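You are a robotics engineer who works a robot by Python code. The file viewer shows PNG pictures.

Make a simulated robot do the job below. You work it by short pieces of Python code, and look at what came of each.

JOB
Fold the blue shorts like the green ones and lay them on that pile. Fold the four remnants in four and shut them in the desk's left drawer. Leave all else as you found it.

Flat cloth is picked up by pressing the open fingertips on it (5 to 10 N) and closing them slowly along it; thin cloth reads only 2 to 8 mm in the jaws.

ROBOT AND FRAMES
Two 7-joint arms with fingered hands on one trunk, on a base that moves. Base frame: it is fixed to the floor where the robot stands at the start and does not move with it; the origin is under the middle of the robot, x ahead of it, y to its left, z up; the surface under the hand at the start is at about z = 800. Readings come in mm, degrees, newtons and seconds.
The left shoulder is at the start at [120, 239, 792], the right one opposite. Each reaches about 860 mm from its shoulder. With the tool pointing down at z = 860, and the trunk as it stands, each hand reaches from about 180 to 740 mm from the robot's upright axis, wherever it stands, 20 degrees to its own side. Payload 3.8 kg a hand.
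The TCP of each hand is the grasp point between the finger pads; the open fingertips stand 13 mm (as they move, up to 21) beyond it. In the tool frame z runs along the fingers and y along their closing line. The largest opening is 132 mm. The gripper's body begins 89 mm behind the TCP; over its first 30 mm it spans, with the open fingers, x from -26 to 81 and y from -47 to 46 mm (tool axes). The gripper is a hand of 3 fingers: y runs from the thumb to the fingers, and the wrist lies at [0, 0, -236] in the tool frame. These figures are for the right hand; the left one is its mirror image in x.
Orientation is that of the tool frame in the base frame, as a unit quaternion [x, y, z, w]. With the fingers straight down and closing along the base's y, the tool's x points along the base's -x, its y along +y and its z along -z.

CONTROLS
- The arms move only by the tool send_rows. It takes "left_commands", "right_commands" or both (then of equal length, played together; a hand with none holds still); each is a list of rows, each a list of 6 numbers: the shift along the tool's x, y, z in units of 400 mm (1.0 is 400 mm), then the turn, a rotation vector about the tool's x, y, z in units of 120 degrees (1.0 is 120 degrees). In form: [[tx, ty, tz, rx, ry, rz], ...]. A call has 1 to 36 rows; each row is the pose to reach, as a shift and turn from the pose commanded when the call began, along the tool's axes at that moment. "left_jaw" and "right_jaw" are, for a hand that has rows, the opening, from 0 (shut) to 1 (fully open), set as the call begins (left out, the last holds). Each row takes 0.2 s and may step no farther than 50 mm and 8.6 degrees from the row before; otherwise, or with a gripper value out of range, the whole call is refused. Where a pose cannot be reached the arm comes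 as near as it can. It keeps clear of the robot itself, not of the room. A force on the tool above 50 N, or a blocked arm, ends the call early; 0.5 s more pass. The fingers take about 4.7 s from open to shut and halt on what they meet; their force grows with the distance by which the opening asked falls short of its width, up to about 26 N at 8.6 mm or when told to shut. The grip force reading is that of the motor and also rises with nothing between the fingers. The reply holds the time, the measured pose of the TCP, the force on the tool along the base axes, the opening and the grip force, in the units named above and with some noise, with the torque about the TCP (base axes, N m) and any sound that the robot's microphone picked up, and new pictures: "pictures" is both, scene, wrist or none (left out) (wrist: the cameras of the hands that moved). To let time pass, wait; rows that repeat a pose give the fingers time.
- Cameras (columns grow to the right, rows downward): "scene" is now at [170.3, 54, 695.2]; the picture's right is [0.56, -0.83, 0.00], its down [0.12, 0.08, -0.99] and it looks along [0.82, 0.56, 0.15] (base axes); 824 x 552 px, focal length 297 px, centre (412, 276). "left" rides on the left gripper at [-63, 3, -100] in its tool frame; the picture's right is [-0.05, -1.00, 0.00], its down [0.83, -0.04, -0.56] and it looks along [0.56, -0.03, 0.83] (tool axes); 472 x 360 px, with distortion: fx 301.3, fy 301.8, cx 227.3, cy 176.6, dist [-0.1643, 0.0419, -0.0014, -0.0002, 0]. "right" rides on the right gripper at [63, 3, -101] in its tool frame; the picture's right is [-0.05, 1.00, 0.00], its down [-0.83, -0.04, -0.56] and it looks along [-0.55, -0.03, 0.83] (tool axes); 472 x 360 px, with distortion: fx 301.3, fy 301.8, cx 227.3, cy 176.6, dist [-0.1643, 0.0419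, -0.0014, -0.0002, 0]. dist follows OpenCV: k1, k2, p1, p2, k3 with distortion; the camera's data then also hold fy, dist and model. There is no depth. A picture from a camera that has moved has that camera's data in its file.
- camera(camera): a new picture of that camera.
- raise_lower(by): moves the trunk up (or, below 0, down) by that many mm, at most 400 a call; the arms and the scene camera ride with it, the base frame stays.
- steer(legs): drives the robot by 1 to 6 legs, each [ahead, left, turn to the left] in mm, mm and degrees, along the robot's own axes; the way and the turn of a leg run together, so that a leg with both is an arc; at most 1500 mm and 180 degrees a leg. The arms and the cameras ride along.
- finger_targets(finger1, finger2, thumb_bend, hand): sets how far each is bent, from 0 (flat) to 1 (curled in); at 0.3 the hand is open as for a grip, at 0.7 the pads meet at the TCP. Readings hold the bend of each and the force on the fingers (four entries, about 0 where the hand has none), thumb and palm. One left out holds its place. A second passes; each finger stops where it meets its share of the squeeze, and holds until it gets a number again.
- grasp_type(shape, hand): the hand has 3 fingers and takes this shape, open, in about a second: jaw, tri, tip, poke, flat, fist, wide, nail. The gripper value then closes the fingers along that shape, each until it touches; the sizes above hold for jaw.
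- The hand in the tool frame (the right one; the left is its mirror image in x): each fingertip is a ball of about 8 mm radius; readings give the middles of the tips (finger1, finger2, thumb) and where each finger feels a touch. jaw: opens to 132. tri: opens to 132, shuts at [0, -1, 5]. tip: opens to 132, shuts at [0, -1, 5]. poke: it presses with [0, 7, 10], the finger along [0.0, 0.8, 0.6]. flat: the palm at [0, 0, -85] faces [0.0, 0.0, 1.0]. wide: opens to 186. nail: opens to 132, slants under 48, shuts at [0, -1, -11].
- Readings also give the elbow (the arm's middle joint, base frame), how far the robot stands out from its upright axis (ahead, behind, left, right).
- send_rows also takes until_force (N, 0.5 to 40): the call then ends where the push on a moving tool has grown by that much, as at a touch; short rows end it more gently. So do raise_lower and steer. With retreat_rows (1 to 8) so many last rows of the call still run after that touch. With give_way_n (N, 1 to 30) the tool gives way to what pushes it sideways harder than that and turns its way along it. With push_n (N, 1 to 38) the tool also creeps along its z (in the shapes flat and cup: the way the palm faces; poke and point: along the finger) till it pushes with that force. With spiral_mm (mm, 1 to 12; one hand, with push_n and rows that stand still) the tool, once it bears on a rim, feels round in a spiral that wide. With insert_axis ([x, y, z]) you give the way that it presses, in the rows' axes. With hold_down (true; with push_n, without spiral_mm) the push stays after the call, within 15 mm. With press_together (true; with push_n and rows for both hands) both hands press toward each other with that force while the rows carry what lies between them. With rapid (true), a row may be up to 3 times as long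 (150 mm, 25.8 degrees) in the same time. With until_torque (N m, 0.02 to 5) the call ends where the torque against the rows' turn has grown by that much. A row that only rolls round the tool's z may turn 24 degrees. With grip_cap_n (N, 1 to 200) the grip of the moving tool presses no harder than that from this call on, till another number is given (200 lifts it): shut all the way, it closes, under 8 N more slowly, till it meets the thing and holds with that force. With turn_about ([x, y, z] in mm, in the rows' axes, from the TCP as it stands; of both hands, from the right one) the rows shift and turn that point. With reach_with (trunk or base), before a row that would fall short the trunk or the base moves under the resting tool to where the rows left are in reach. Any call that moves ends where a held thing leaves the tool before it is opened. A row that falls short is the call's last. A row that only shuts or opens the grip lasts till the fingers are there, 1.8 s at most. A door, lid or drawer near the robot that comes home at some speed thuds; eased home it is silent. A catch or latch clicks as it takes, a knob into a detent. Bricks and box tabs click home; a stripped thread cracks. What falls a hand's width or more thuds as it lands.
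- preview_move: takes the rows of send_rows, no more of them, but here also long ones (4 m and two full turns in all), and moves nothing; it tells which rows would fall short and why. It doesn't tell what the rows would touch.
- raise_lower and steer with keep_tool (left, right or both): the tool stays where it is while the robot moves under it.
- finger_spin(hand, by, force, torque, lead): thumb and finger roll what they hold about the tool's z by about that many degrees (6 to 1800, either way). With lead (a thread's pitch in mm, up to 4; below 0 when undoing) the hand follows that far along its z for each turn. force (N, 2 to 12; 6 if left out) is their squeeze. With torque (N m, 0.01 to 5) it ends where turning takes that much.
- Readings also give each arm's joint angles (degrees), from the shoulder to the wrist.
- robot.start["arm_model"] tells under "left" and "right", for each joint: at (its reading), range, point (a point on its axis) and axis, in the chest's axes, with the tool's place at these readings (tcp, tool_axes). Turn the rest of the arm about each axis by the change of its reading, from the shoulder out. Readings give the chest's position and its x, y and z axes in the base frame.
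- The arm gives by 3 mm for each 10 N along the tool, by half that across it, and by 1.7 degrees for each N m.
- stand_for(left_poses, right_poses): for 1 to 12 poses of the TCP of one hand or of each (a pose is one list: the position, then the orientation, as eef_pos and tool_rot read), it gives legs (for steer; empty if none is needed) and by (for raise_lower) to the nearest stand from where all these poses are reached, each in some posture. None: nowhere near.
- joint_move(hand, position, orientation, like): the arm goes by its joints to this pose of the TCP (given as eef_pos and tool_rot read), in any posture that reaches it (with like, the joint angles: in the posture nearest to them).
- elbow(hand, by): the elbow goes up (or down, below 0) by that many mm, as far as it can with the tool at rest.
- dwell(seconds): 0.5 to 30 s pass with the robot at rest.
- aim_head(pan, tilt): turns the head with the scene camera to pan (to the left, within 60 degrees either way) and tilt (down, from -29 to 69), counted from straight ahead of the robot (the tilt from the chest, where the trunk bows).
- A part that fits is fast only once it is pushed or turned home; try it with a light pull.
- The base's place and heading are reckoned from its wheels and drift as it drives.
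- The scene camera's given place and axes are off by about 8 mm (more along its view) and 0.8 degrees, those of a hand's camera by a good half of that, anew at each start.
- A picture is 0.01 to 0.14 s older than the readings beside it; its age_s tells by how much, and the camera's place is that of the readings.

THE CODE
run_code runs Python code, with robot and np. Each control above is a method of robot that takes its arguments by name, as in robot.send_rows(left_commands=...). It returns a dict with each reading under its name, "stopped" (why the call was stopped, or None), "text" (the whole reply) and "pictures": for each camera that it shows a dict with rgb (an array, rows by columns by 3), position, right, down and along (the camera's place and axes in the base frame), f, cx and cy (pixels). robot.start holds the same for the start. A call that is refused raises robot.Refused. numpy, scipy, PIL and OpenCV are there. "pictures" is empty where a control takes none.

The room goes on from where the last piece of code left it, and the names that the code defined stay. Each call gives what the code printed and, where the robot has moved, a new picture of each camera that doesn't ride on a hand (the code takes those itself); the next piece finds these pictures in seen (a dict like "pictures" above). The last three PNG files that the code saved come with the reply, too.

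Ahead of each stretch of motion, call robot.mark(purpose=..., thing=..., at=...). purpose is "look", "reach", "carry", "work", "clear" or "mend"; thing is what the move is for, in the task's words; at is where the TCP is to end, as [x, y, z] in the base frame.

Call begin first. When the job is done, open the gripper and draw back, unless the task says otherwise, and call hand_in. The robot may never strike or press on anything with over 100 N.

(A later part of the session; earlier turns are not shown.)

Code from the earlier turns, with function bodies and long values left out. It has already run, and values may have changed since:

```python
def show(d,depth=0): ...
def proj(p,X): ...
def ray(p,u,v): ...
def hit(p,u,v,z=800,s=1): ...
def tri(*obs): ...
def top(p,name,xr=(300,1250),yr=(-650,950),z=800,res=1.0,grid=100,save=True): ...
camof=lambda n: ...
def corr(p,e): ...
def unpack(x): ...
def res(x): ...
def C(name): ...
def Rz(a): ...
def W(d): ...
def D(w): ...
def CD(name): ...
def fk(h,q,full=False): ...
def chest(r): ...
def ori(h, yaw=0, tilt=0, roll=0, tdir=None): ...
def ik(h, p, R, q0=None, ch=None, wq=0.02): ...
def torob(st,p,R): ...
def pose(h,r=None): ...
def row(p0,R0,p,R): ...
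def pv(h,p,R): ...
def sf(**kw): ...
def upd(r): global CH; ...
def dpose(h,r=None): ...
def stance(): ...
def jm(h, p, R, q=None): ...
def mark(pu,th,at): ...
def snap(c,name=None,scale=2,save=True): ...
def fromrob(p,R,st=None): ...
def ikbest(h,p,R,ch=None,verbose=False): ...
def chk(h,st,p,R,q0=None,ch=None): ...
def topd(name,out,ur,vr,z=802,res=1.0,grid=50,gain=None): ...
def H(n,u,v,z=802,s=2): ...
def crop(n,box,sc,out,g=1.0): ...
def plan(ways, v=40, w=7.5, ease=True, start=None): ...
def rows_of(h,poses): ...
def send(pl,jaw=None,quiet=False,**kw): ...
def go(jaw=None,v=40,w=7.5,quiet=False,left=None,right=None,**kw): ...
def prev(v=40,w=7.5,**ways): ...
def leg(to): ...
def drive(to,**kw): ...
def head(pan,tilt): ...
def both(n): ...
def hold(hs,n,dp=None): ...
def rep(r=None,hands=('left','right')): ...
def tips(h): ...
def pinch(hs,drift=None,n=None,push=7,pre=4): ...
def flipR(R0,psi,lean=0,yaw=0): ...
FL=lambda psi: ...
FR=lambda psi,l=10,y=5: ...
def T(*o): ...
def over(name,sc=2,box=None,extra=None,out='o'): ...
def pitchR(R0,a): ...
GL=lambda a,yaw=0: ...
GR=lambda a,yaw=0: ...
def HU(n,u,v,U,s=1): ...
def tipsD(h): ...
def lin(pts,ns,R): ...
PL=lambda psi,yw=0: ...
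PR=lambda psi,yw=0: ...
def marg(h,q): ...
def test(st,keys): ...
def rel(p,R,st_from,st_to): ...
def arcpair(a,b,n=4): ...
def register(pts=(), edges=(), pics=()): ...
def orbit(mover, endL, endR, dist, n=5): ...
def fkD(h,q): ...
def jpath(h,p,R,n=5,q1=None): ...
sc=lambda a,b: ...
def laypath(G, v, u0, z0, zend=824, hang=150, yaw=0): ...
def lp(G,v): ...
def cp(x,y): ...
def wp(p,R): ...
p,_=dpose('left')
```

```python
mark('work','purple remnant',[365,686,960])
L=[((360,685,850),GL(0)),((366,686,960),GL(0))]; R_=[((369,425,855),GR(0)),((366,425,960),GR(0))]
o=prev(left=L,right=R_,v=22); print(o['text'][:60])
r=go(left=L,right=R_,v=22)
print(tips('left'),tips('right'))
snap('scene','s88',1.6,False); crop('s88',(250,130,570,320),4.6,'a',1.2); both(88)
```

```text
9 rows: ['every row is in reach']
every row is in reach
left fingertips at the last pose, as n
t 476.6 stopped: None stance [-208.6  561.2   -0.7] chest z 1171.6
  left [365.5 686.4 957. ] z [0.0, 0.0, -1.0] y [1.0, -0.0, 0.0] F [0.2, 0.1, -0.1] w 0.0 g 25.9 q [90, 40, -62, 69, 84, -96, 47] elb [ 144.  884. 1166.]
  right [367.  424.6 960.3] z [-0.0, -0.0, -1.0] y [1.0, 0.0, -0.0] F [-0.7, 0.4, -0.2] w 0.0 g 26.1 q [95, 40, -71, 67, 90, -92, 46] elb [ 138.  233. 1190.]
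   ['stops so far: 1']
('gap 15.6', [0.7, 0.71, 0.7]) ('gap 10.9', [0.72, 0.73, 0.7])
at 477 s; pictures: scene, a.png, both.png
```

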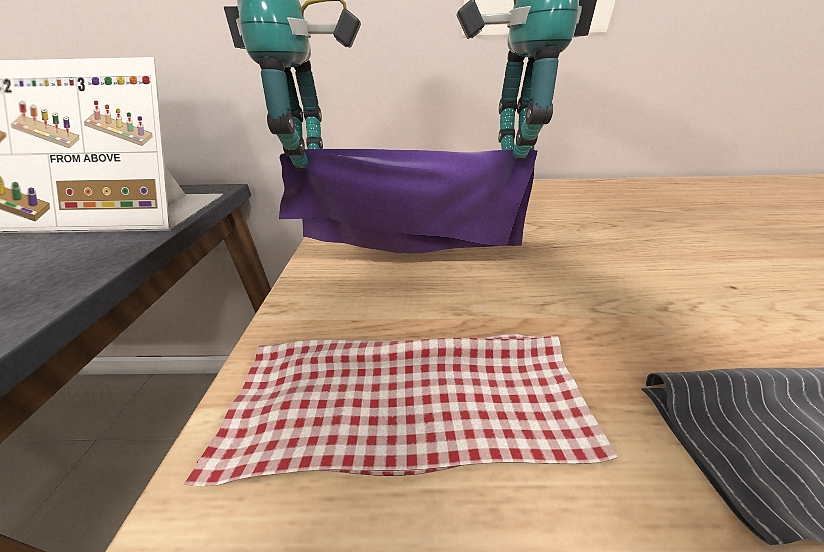

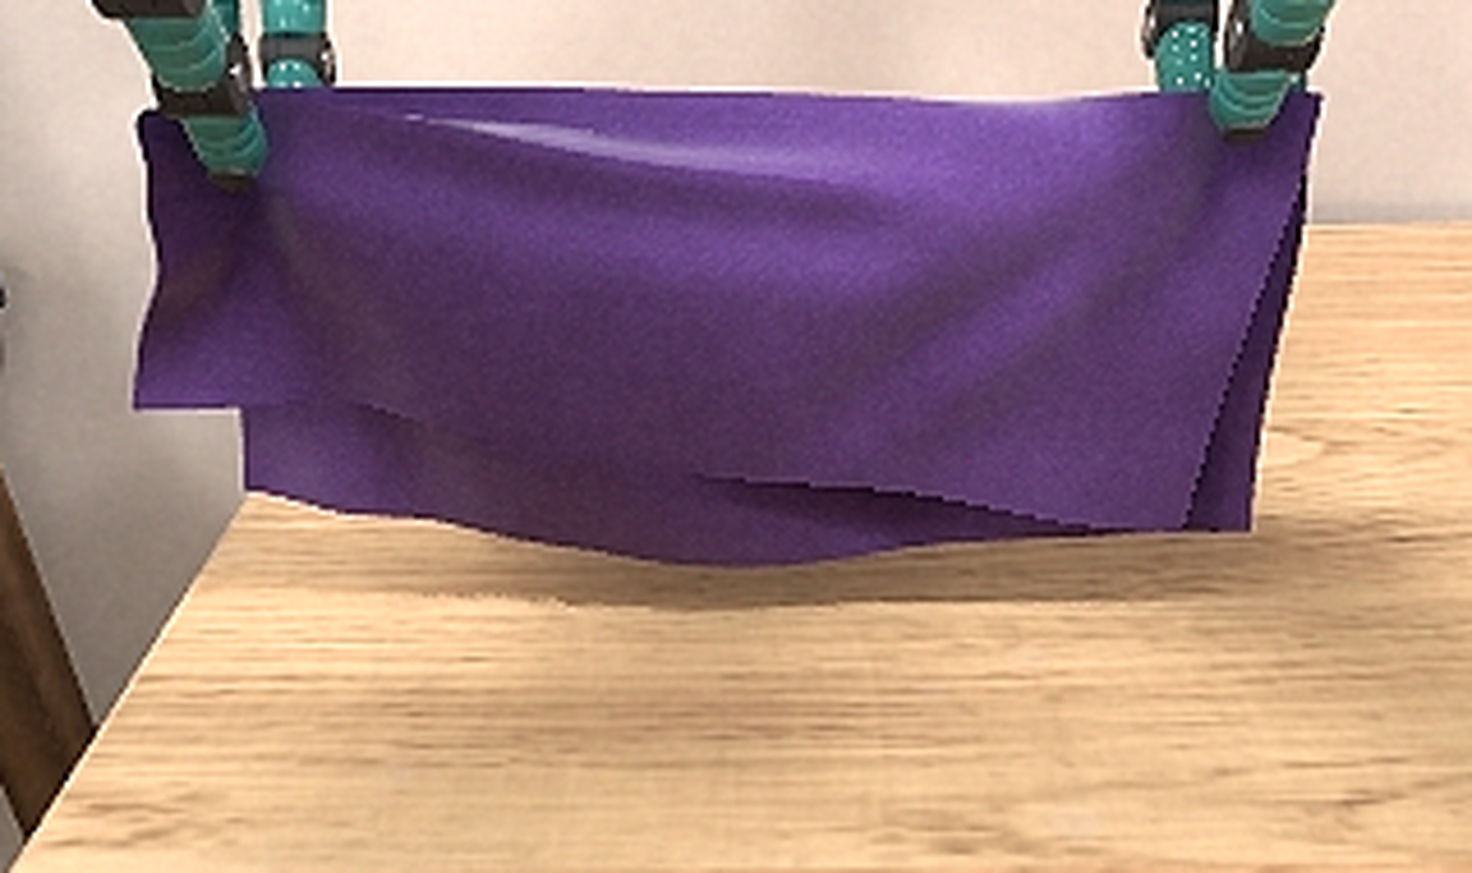

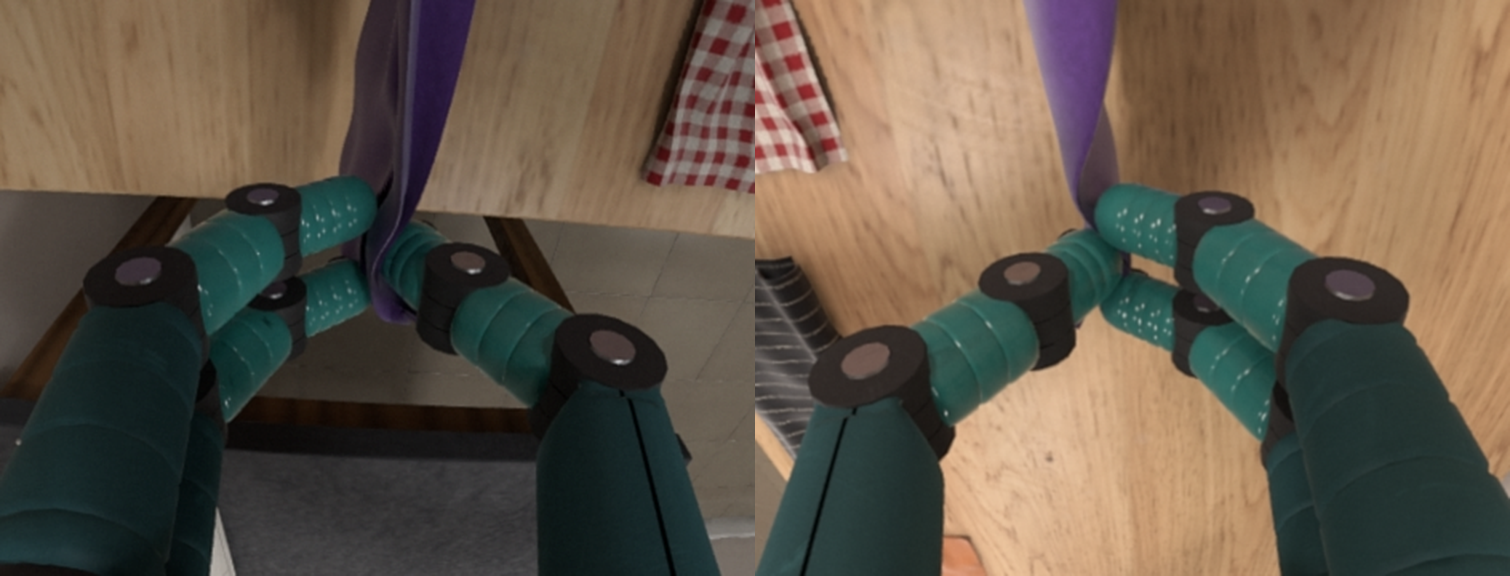

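```python
print(HU('s88',250+740/4.6,130+567/4.6,366,1),HU('s88',250+1250/4.6,130+531/4.6,366,1),HU('s88',250+245/4.6,130+490/4.6,366,1),HU('s88',250+134/4.6,130+408/4.6,366,1))
def lp(G,v): return [((290,v,962),G(0)),((240,v,952),G(0)),((240,v,936),G(0)),((270,v,903),G(-2)),((320,v,853),G(-5)),((353,v,826),G(-6)),((372,v,818),G(-6))]
L=lp(GL,683); R_=lp(GR,422)
o=prev(left=L,right=R_,v=22); print(o['text'][:60])
if 'every row' in o['text'][:60]:
    mark('carry','purple remnant',[372,683,818])
    r=go(left=L,right=R_,v=22)
    snap('scene','s89',1.6,False); crop('s89',(250,200,570,350),4.6,'a',1.2); both(89)
```

```text
[366.  561.4 817. ] [366.  398.  826.9] [366.  715.1 848.1] [366.  742.1 876.1]
16 rows: ['every row is in reach']
every row is in reach
left fingertips at the last pose, as n
t 480.3 stopped: None stance [-208.6  561.2   -0.7] chest z 1171.1
  left [371.5 682.6 817.4] z [-0.11, 0.0, -0.99] y [0.99, 0.0, -0.11] F [-0.1, 0.3, 0.3] w 0.0 g 25.7 q [82, 28, -66, 48, 80, -88, 36] elb [ 144.  834. 1098.]
  right [371.1 422.7 818.4] z [-0.11, 0.0, -0.99] y [0.99, 0.0, -0.11] F [-0.7, 0.2, -0.1] w 0.0 g 26.0 q [85, 29, -74, 47, 87, -84, 34] elb [ 140.  279. 1113.]
   ['stops so far: 1']
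at 481 s; pictures: scene, a.png, both.png
```

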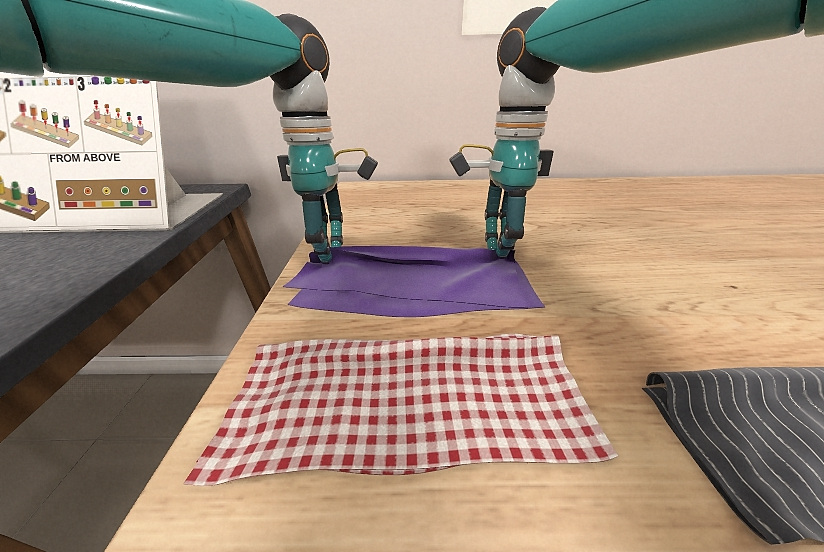

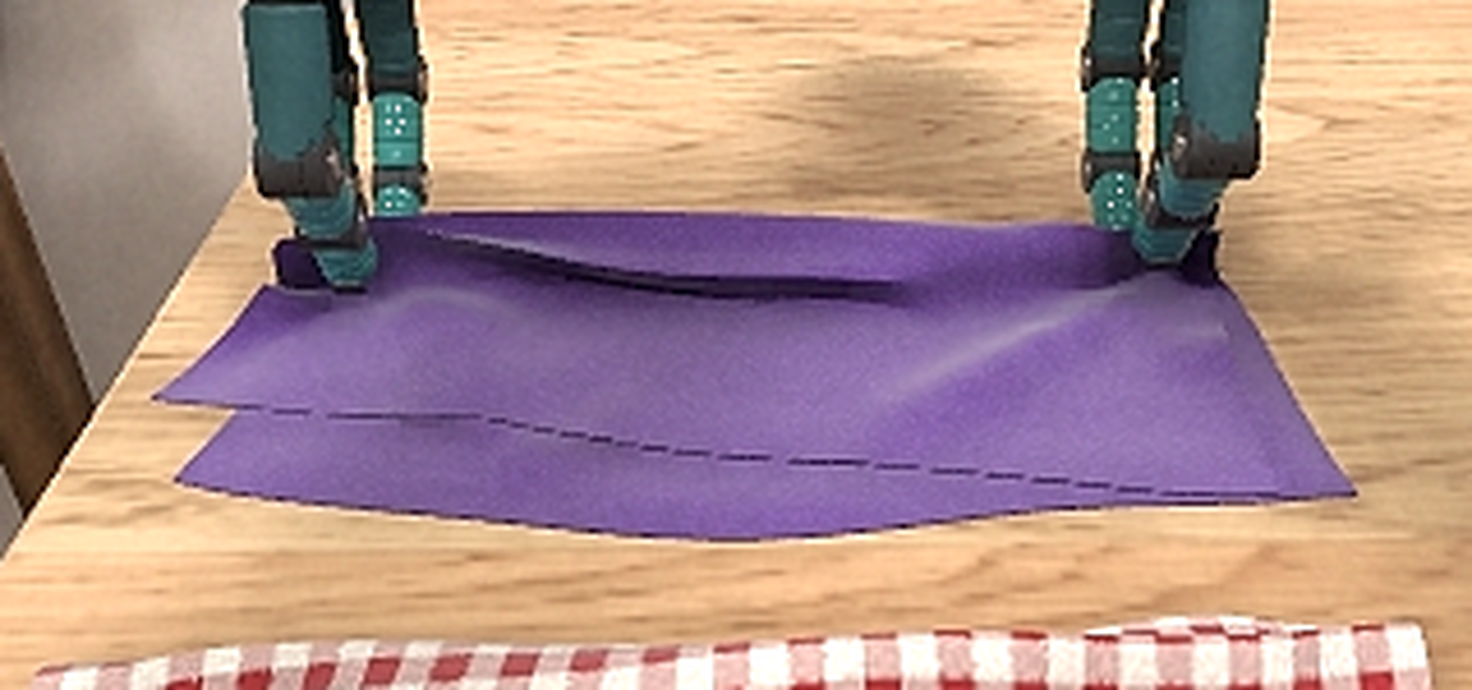

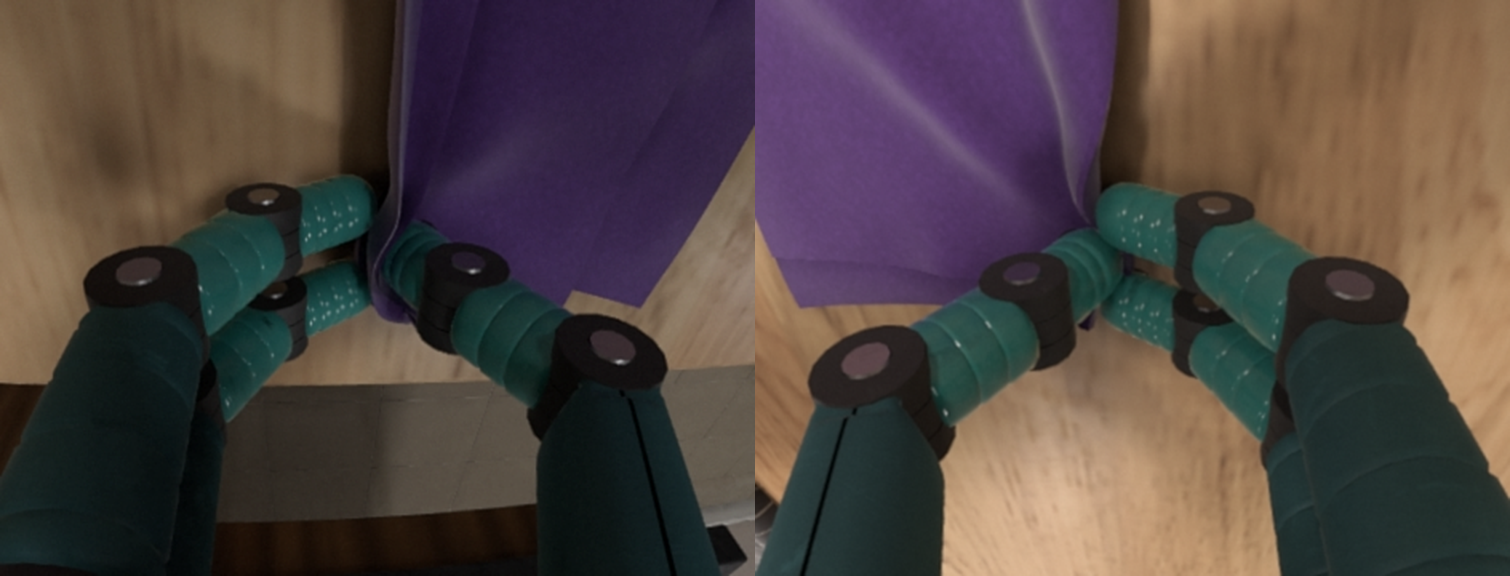

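```python
mark('clear','purple remnant',[340,700,855])
r=send({'left':lin([(372,683,818),(372,683,822)],[5],GL(-6))},jaw=dict(left=30),quiet=True)
r=go(left=[((368,685,845),GL(-3)),((335,700,858),GL(0))],v=25)
snap('scene','s90',1.6,False); crop('s90',(250,200,570,350),4.6,'a',1.2); snap('left','l90',save=False); crop('l90',(0,0,472,240),3.2,'b',2.2)
```

```text
t 483.9 stopped: None stance [-208.6  561.2   -0.7] chest z 1171.1
  left [334.1 700.  858.4] z [0.01, 0.0, -1.0] y [1.0, 0.0, 0.01] F [0.1, 0.5, 0.0] w 30.9 g 0.1 q [80, 42, -65, 79, 78, -87, 52] elb [ 127.  916. 1114.]
   ['stops so far: 1']
at 485 s; pictures: scene, a.png, b.png
```

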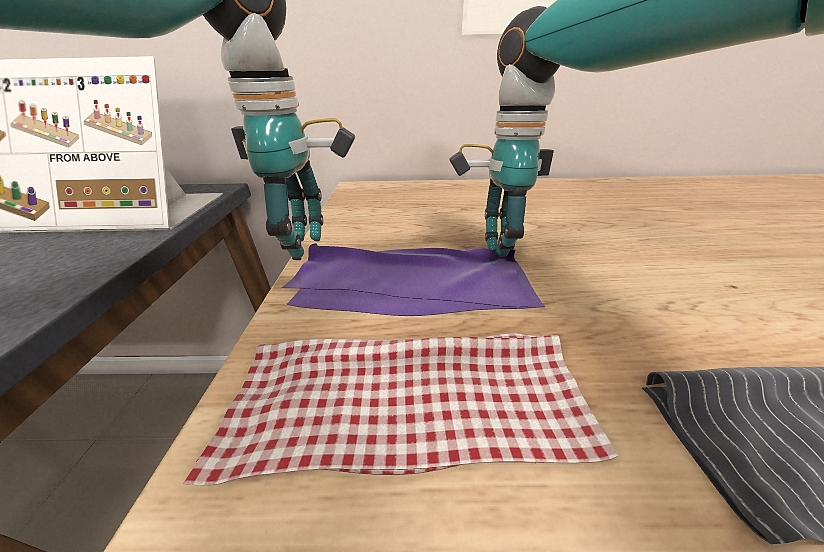

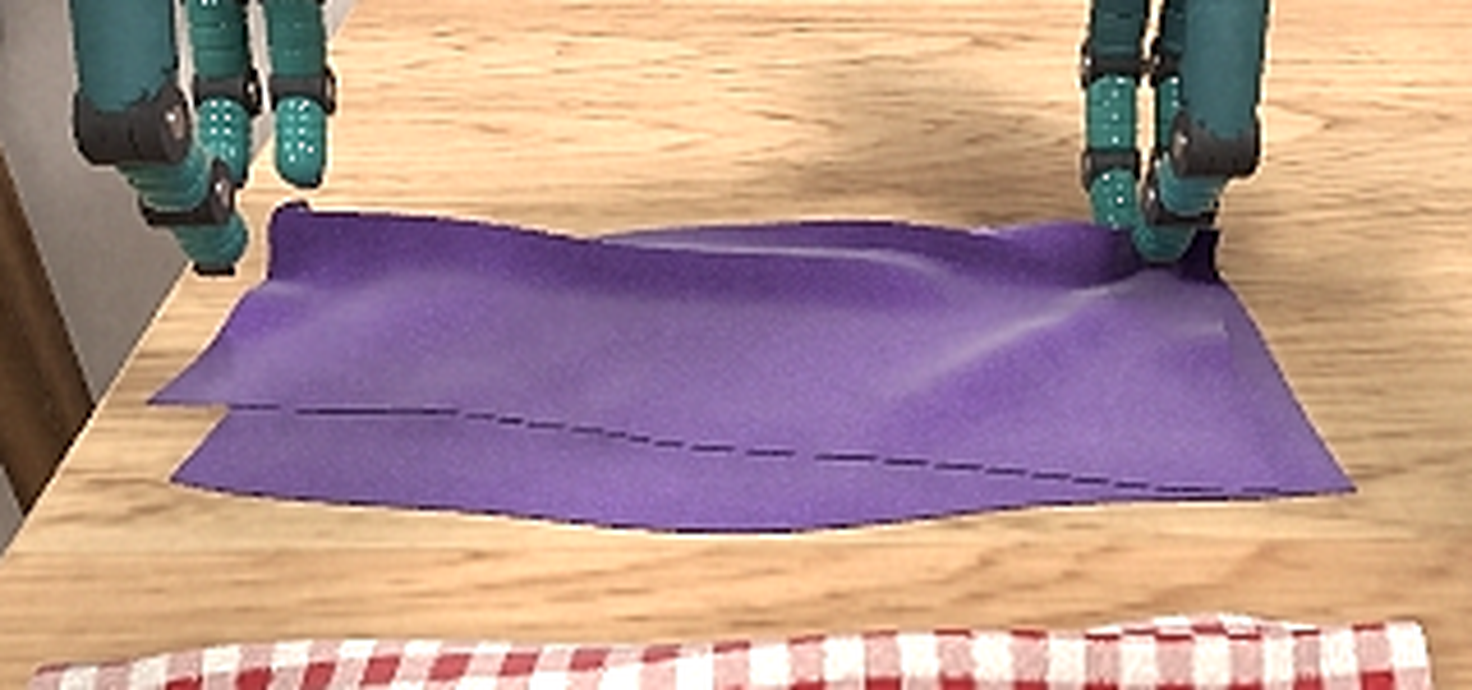

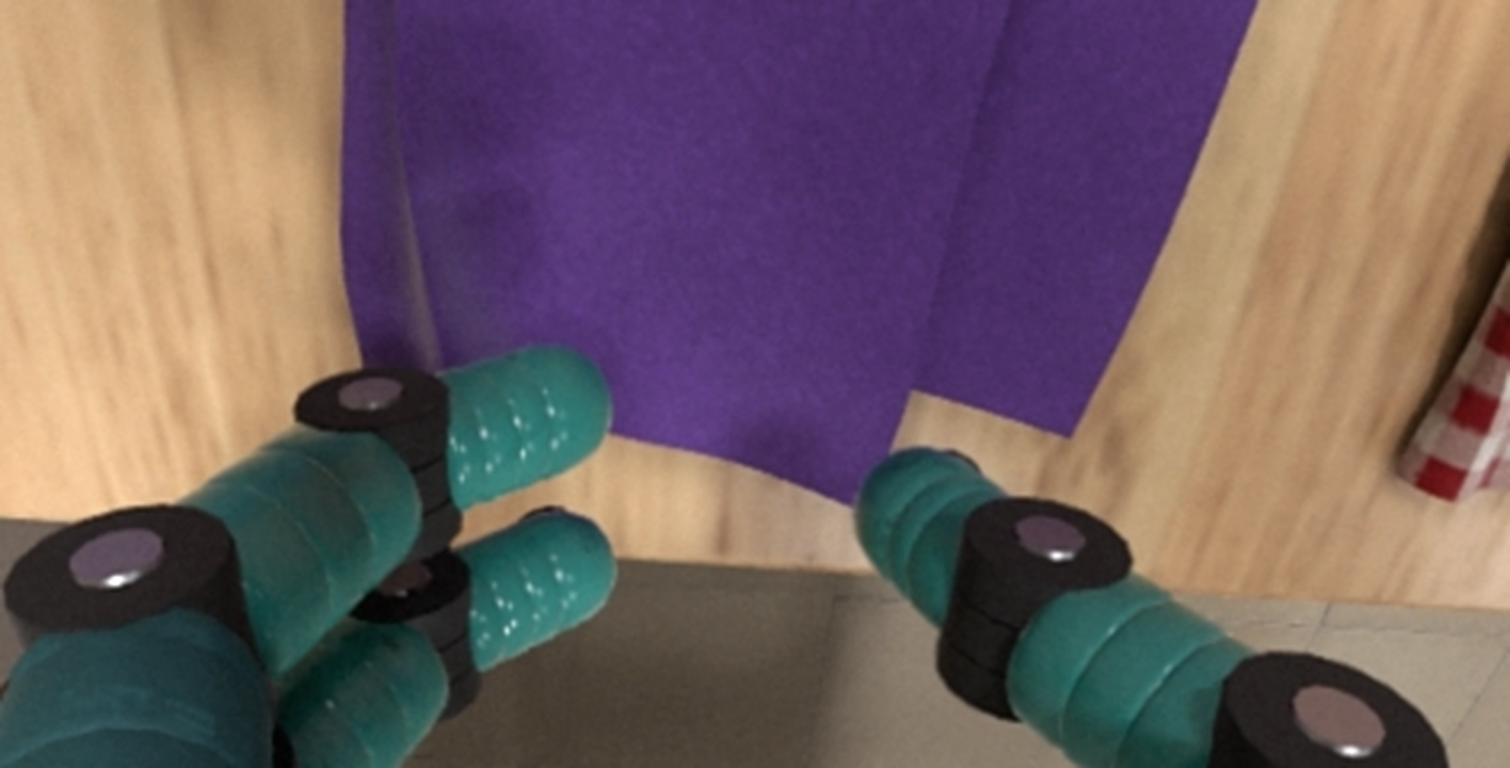

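```python
for n,p in dict(topc=(868,512),cross=(911,390),botc=(1071,437),topside=(730,460),topside2=(612,436),topedge=(1003,0),botedge=(1256,0)).items(): print(n,H('l90',*p,802,3.2))
print('fold',H('l90',343,230,812,3.2),H('l90',410,230,818,3.2),'desk edge',H('l90',750,568,801,3.2))
topd('s90','t',(200,420),(380,770),803,0.35)
```

```text
topc [306.5 734.3 802. ]
cross [302.1 708.3 802. ]
botc [270.2 715.5 802. ]
topside [333.9 724.5 802. ]
topside2 [356.  720.7 802. ]
topedge [297.1 643.1 802. ]
botedge [257.1 638.3 802. ]
fold [397.7 681.  812. ] [384.8 679.1 818. ] desk edge [328.5 749.4 801. ]
at 485 s; pictures: t.png
```

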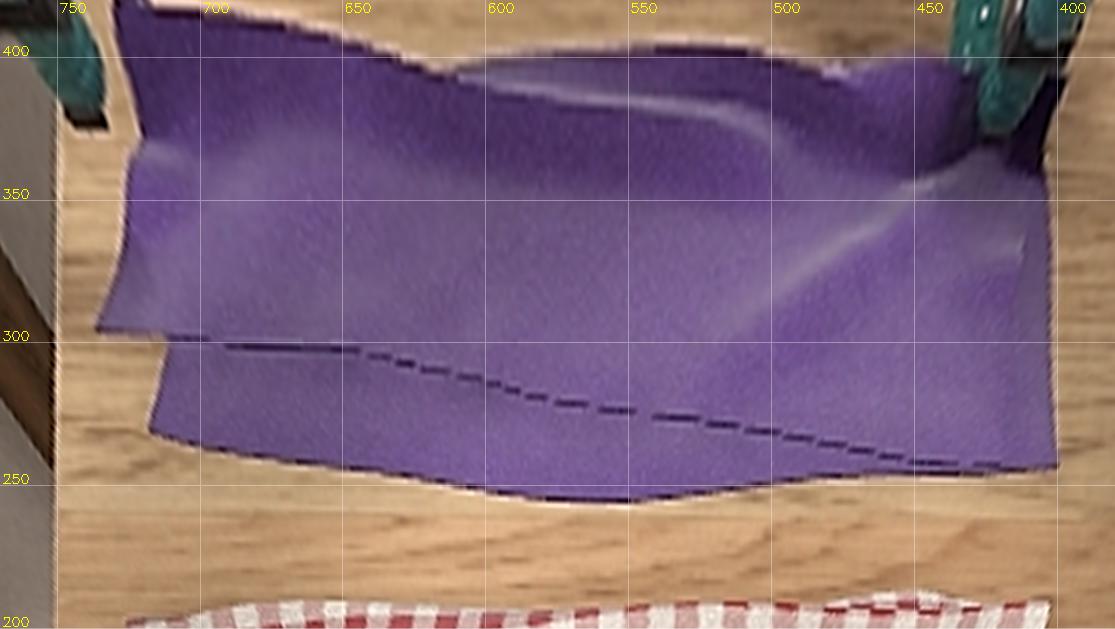

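```python
mark('mend','purple remnant',[298,716,820])
Rt=GL(14)
toff=Rt.apply([0,-24,4])   # thumb centre from the TCP
p0=np.array([313,724,811.5])-toff; print(toff,p0)
r=go(left=[(p0+[0,0,14],Rt),(p0,Rt)],v=20,quiet=True)
r=send(hold(['left'],3),push_n=3.5); print(tipsD('left'))
p,_=dpose('left')
r=send({'left':lin([p,p+[-38,-8,0]],[6],Rt)},push_n=3.5); print(tipsD('left'))
snap('scene','s91',1.6,False); crop('s91',(250,200,570,350),4.6,'a',1.2); snap('left','l91',save=False); crop('l91',(0,0,472,240),3.2,'b',2.2)
```

```text
[-22.3  -0.   -9.7] [335.3 724.  821.2]
t 487.1 stopped: None stance [-208.6  561.2   -0.7] chest z 1171.2
  left [335.4 723.3 819.4] z [0.24, 0.0, -0.97] y [0.97, 0.0, 0.24] F [-1.0, 0.7, 5.1] w 30.6 g 0.0 q [72, 49, -67, 92, 63, -76, 61] elb [ 100.  958. 1093.]
   ['stops so far: 1']
[[359.1 711.8 820.2]
 [359.1 734.9 819.6]
 [314.6 722.9 810. ]]
t 488.9 stopped: None stance [-208.6  561.2   -0.7] chest z 1171.2
  left [300.1 714.9 819.4] z [0.25, -0.0, -0.97] y [0.97, -0.0, 0.25] F [2.1, 0.8, 8.1] w 29.9 g 0.1 q [70, 51, -67, 101, 60, -78, 67] elb [  92.  971. 1089.]
   ['stops so far: 1']
[[323.7 703.2 820.5]
 [323.9 726.3 819.9]
 [279.9 715.4 810.7]]
at 489 s; pictures: scene, a.png, b.png
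```

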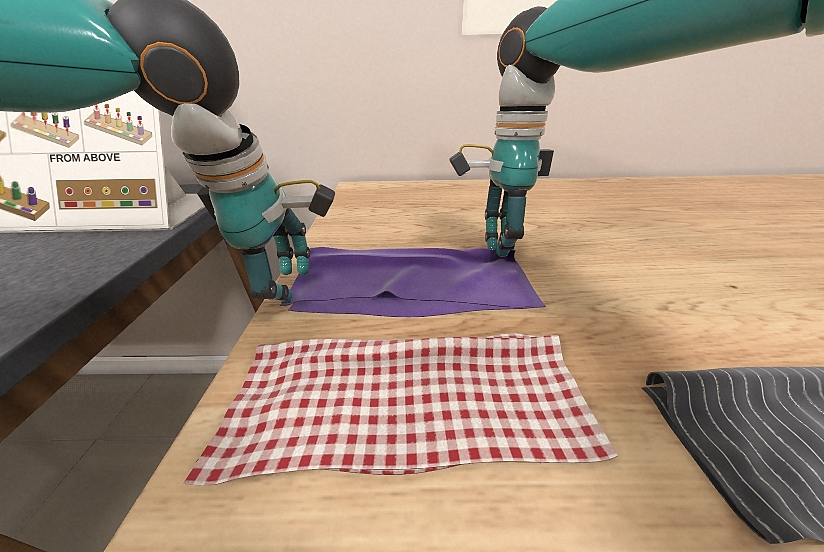

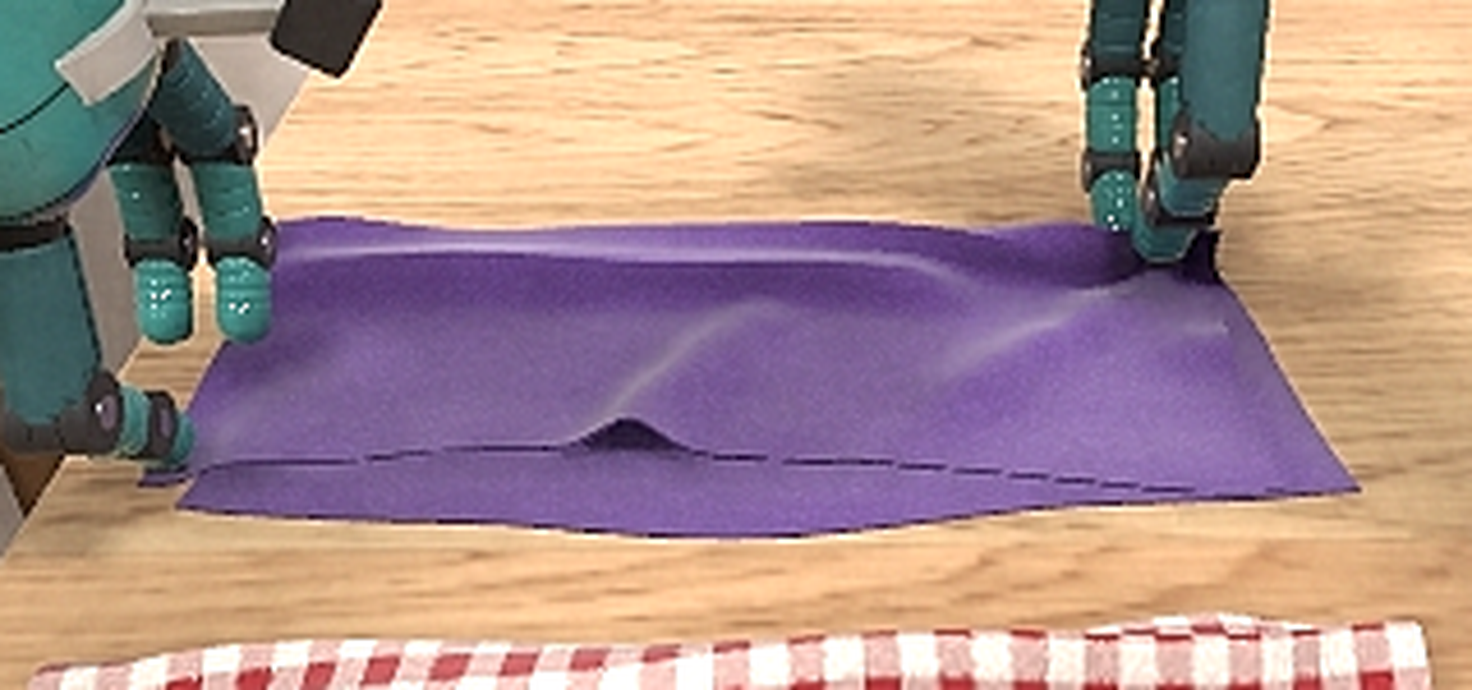

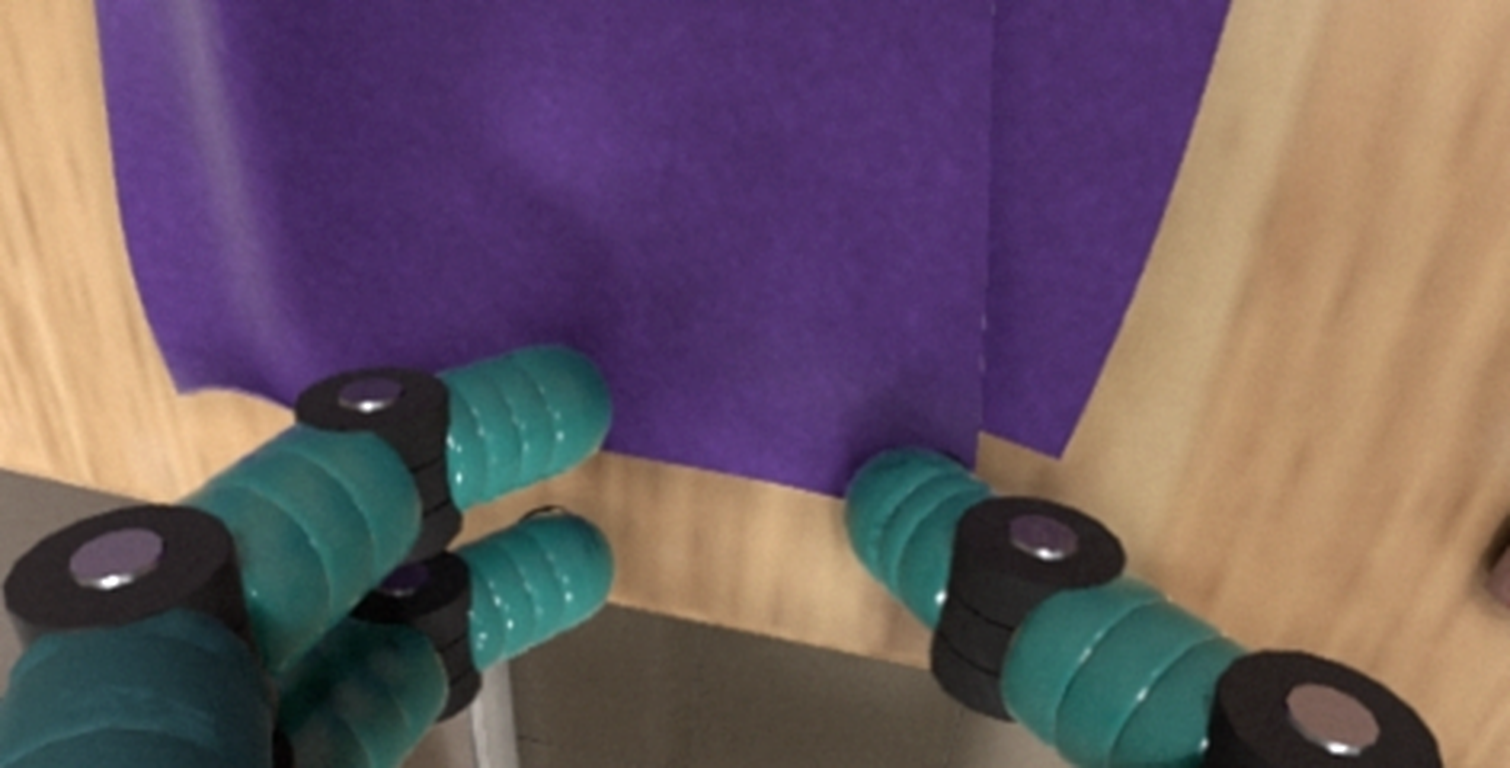

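```python
p,_=dpose('left')
r=send({'left':lin([p,p+[-15,6,0]],[3],Rt)},push_n=3.5,quiet=True)
mark('clear','purple remnant',[330,422,870])
p,_=dpose('left')
pl={'left':lin([p,p+[0,0,22]],[4],Rt),'right':lin([(372,422,818),(378,422,822)],[4],GR(-6))}
r=send(pl,jaw=dict(right=26),quiet=True)
r=go(left=[(p+[0,0,45],GL(8))],right=[((378,422,858),GR(-2))],v=25)
snap('scene','s92',1.6,True); crop('s92',(250,200,570,350),4.6,'a',1.2); both(92)
```

```text
t 492.4 stopped: None stance [-208.6  561.2   -0.7] chest z 1171.8
  left [284.3 720.  864.9] z [0.14, 0.0, -0.99] y [0.99, -0.0, 0.14] F [0.0, 0.5, 0.0] w 30.9 g 0.0 q [74, 53, -64, 102, 71, -85, 64] elb [  95.  974. 1113.]
  right [377.5 422.5 857.9] z [-0.04, -0.0, -1.0] y [1.0, 0.0, -0.04] F [-0.5, 0.3, -0.2] w 26.5 g 0.1 q [88, 34, -74, 56, 88, -84, 39] elb [ 141.  258. 1137.]
   ['stops so far: 1']
at 492 s; pictures: scene, s92.png, a.png, both.png
```

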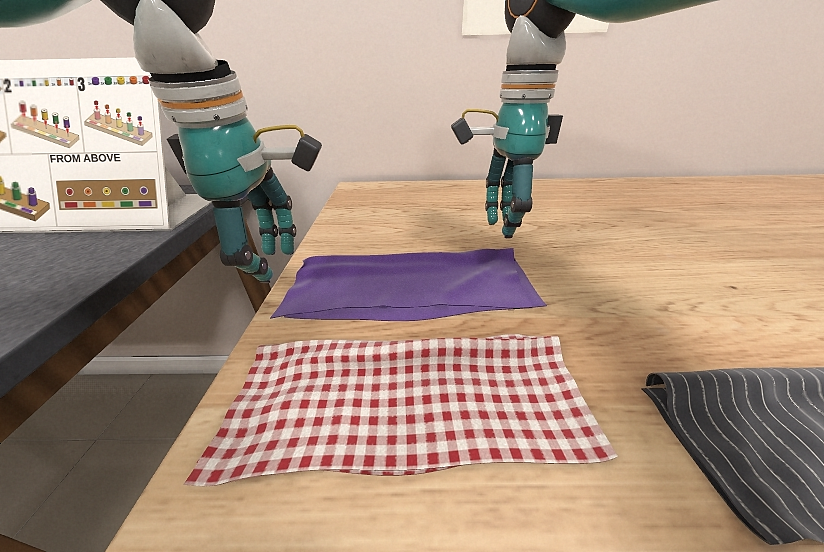

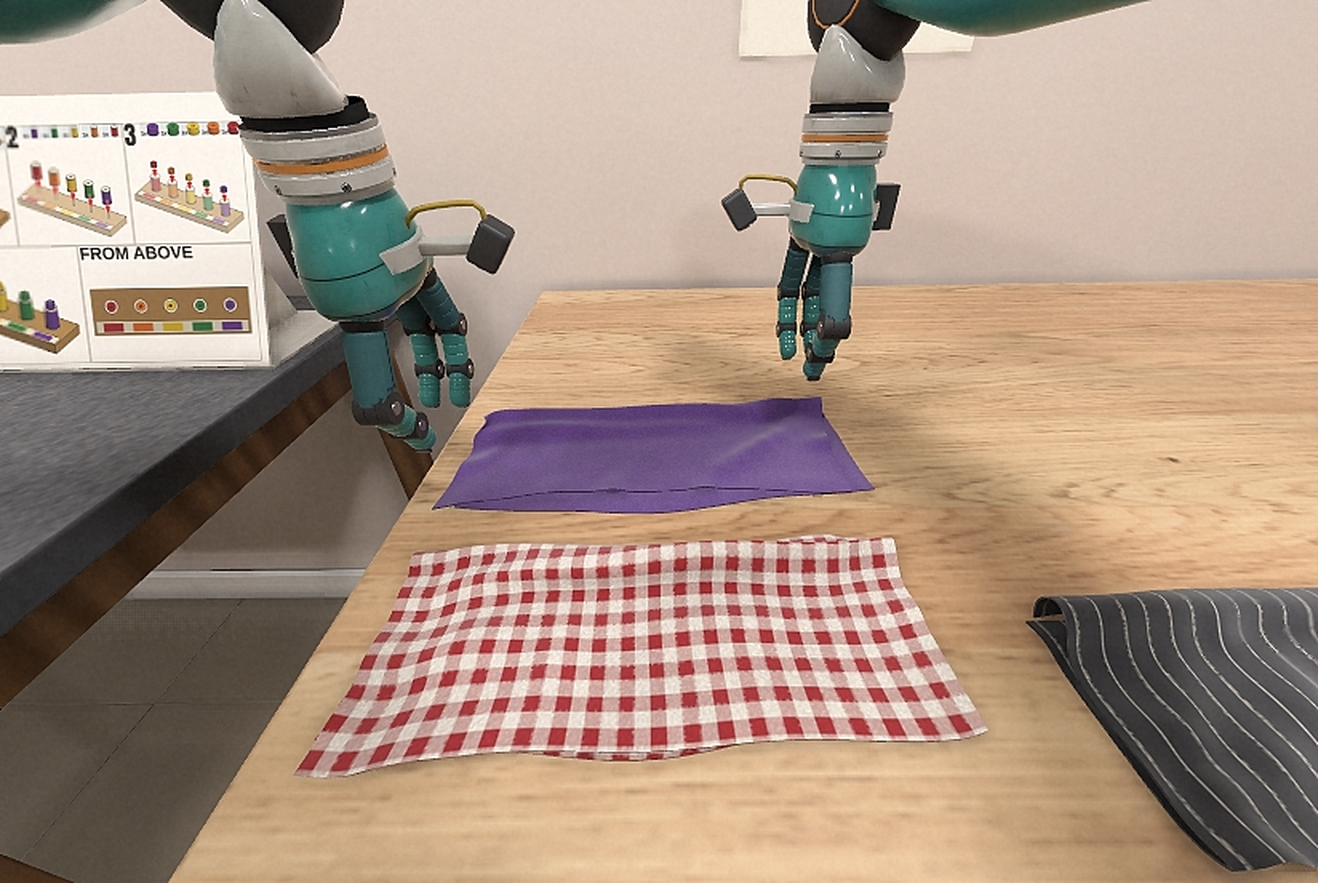

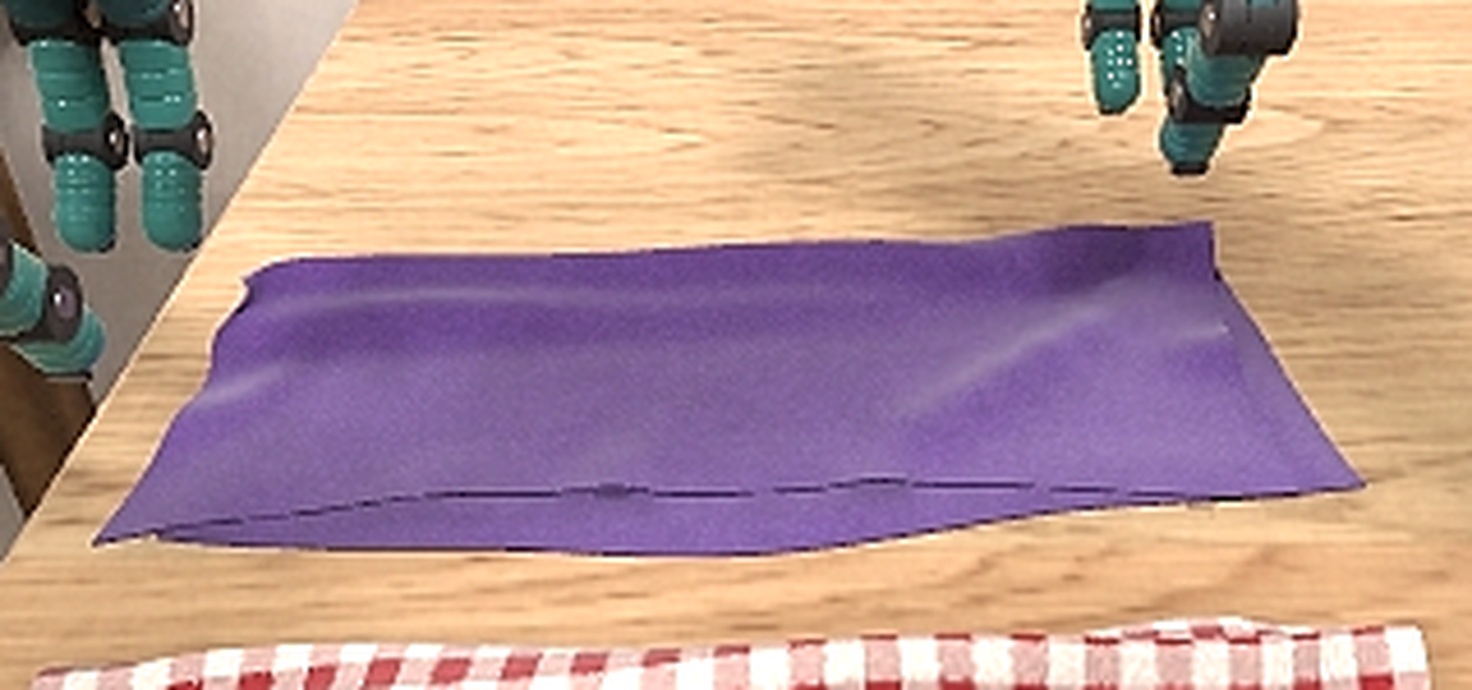

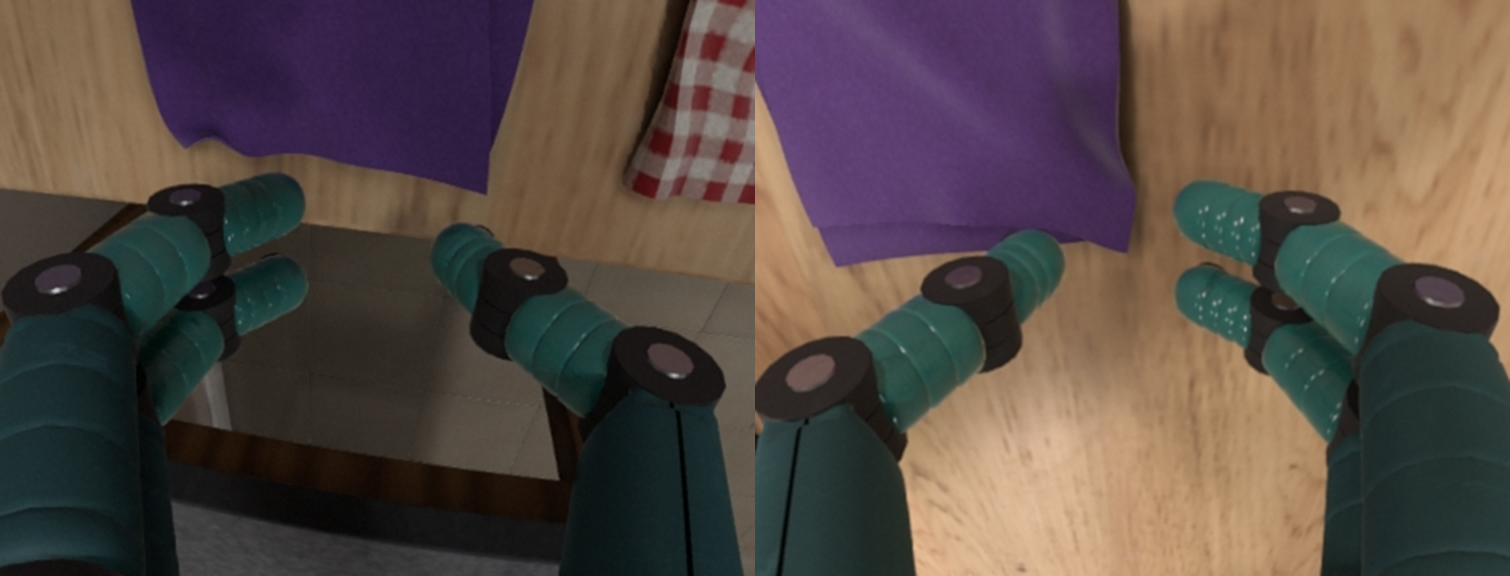

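```python
def cp(x,y): return (250+x/4.6,200+y/4.6)
print('s91 peak',[H('s91',*cp(630,420),z,1) for z in (808,812)],'feet',H('s91',*cp(570,444),804,1),H('s91',*cp(700,456),804,1),'Lcorner',H('s91',*cp(138,486),803,1),'Rtop',H('s91',*cp(1285,494),804,1))
for n,p in dict(Ltop=(92,545),Lbot=(152,537),b1=(610,487),b2=(880,480),Rtop=(1292,490),Rbot=(1365,485),FL=(243,278),FR=(1212,222)).items(): print(n,H('s92',*cp(*p),804,1))
print('L',H('l92',487,194,802,1.6),H('l92',186,149,806,1.6),'R',H('r92',81,266,802,1.6),H('r92',64,227,803,1.6),H('r92',373,252,812,1.6))
topd('s92','t',(50,420),(340,770),804,0.4)
```

```text
s91 peak [array([285. , 592.5, 808. ]), array([279.9, 591.9, 812. ])] feet [279.8 609.2 804. ] [273.6 572.8 804. ] Lcorner [266.2 725.  803. ] Rtop [253.8 419.  804. ]
Ltop [243.3 728.8 804. ]
Lbot [245.9 714.3 804. ]
b1 [262.5 597.  804. ]
b2 [263.4 524.5 804. ]
Rtop [256.5 416.3 804. ]
Rbot [258.  396.5 804. ]
FL [371.9 727.6 804. ]
FR [397.3 397.1 804. ]
L [248.6 728.1 802. ] [361.6 720.2 806. ] R [259.8 394.6 802. ] [260. 413. 803.] [379.6 402.7 812. ]
at 492 s; pictures: t.png
```

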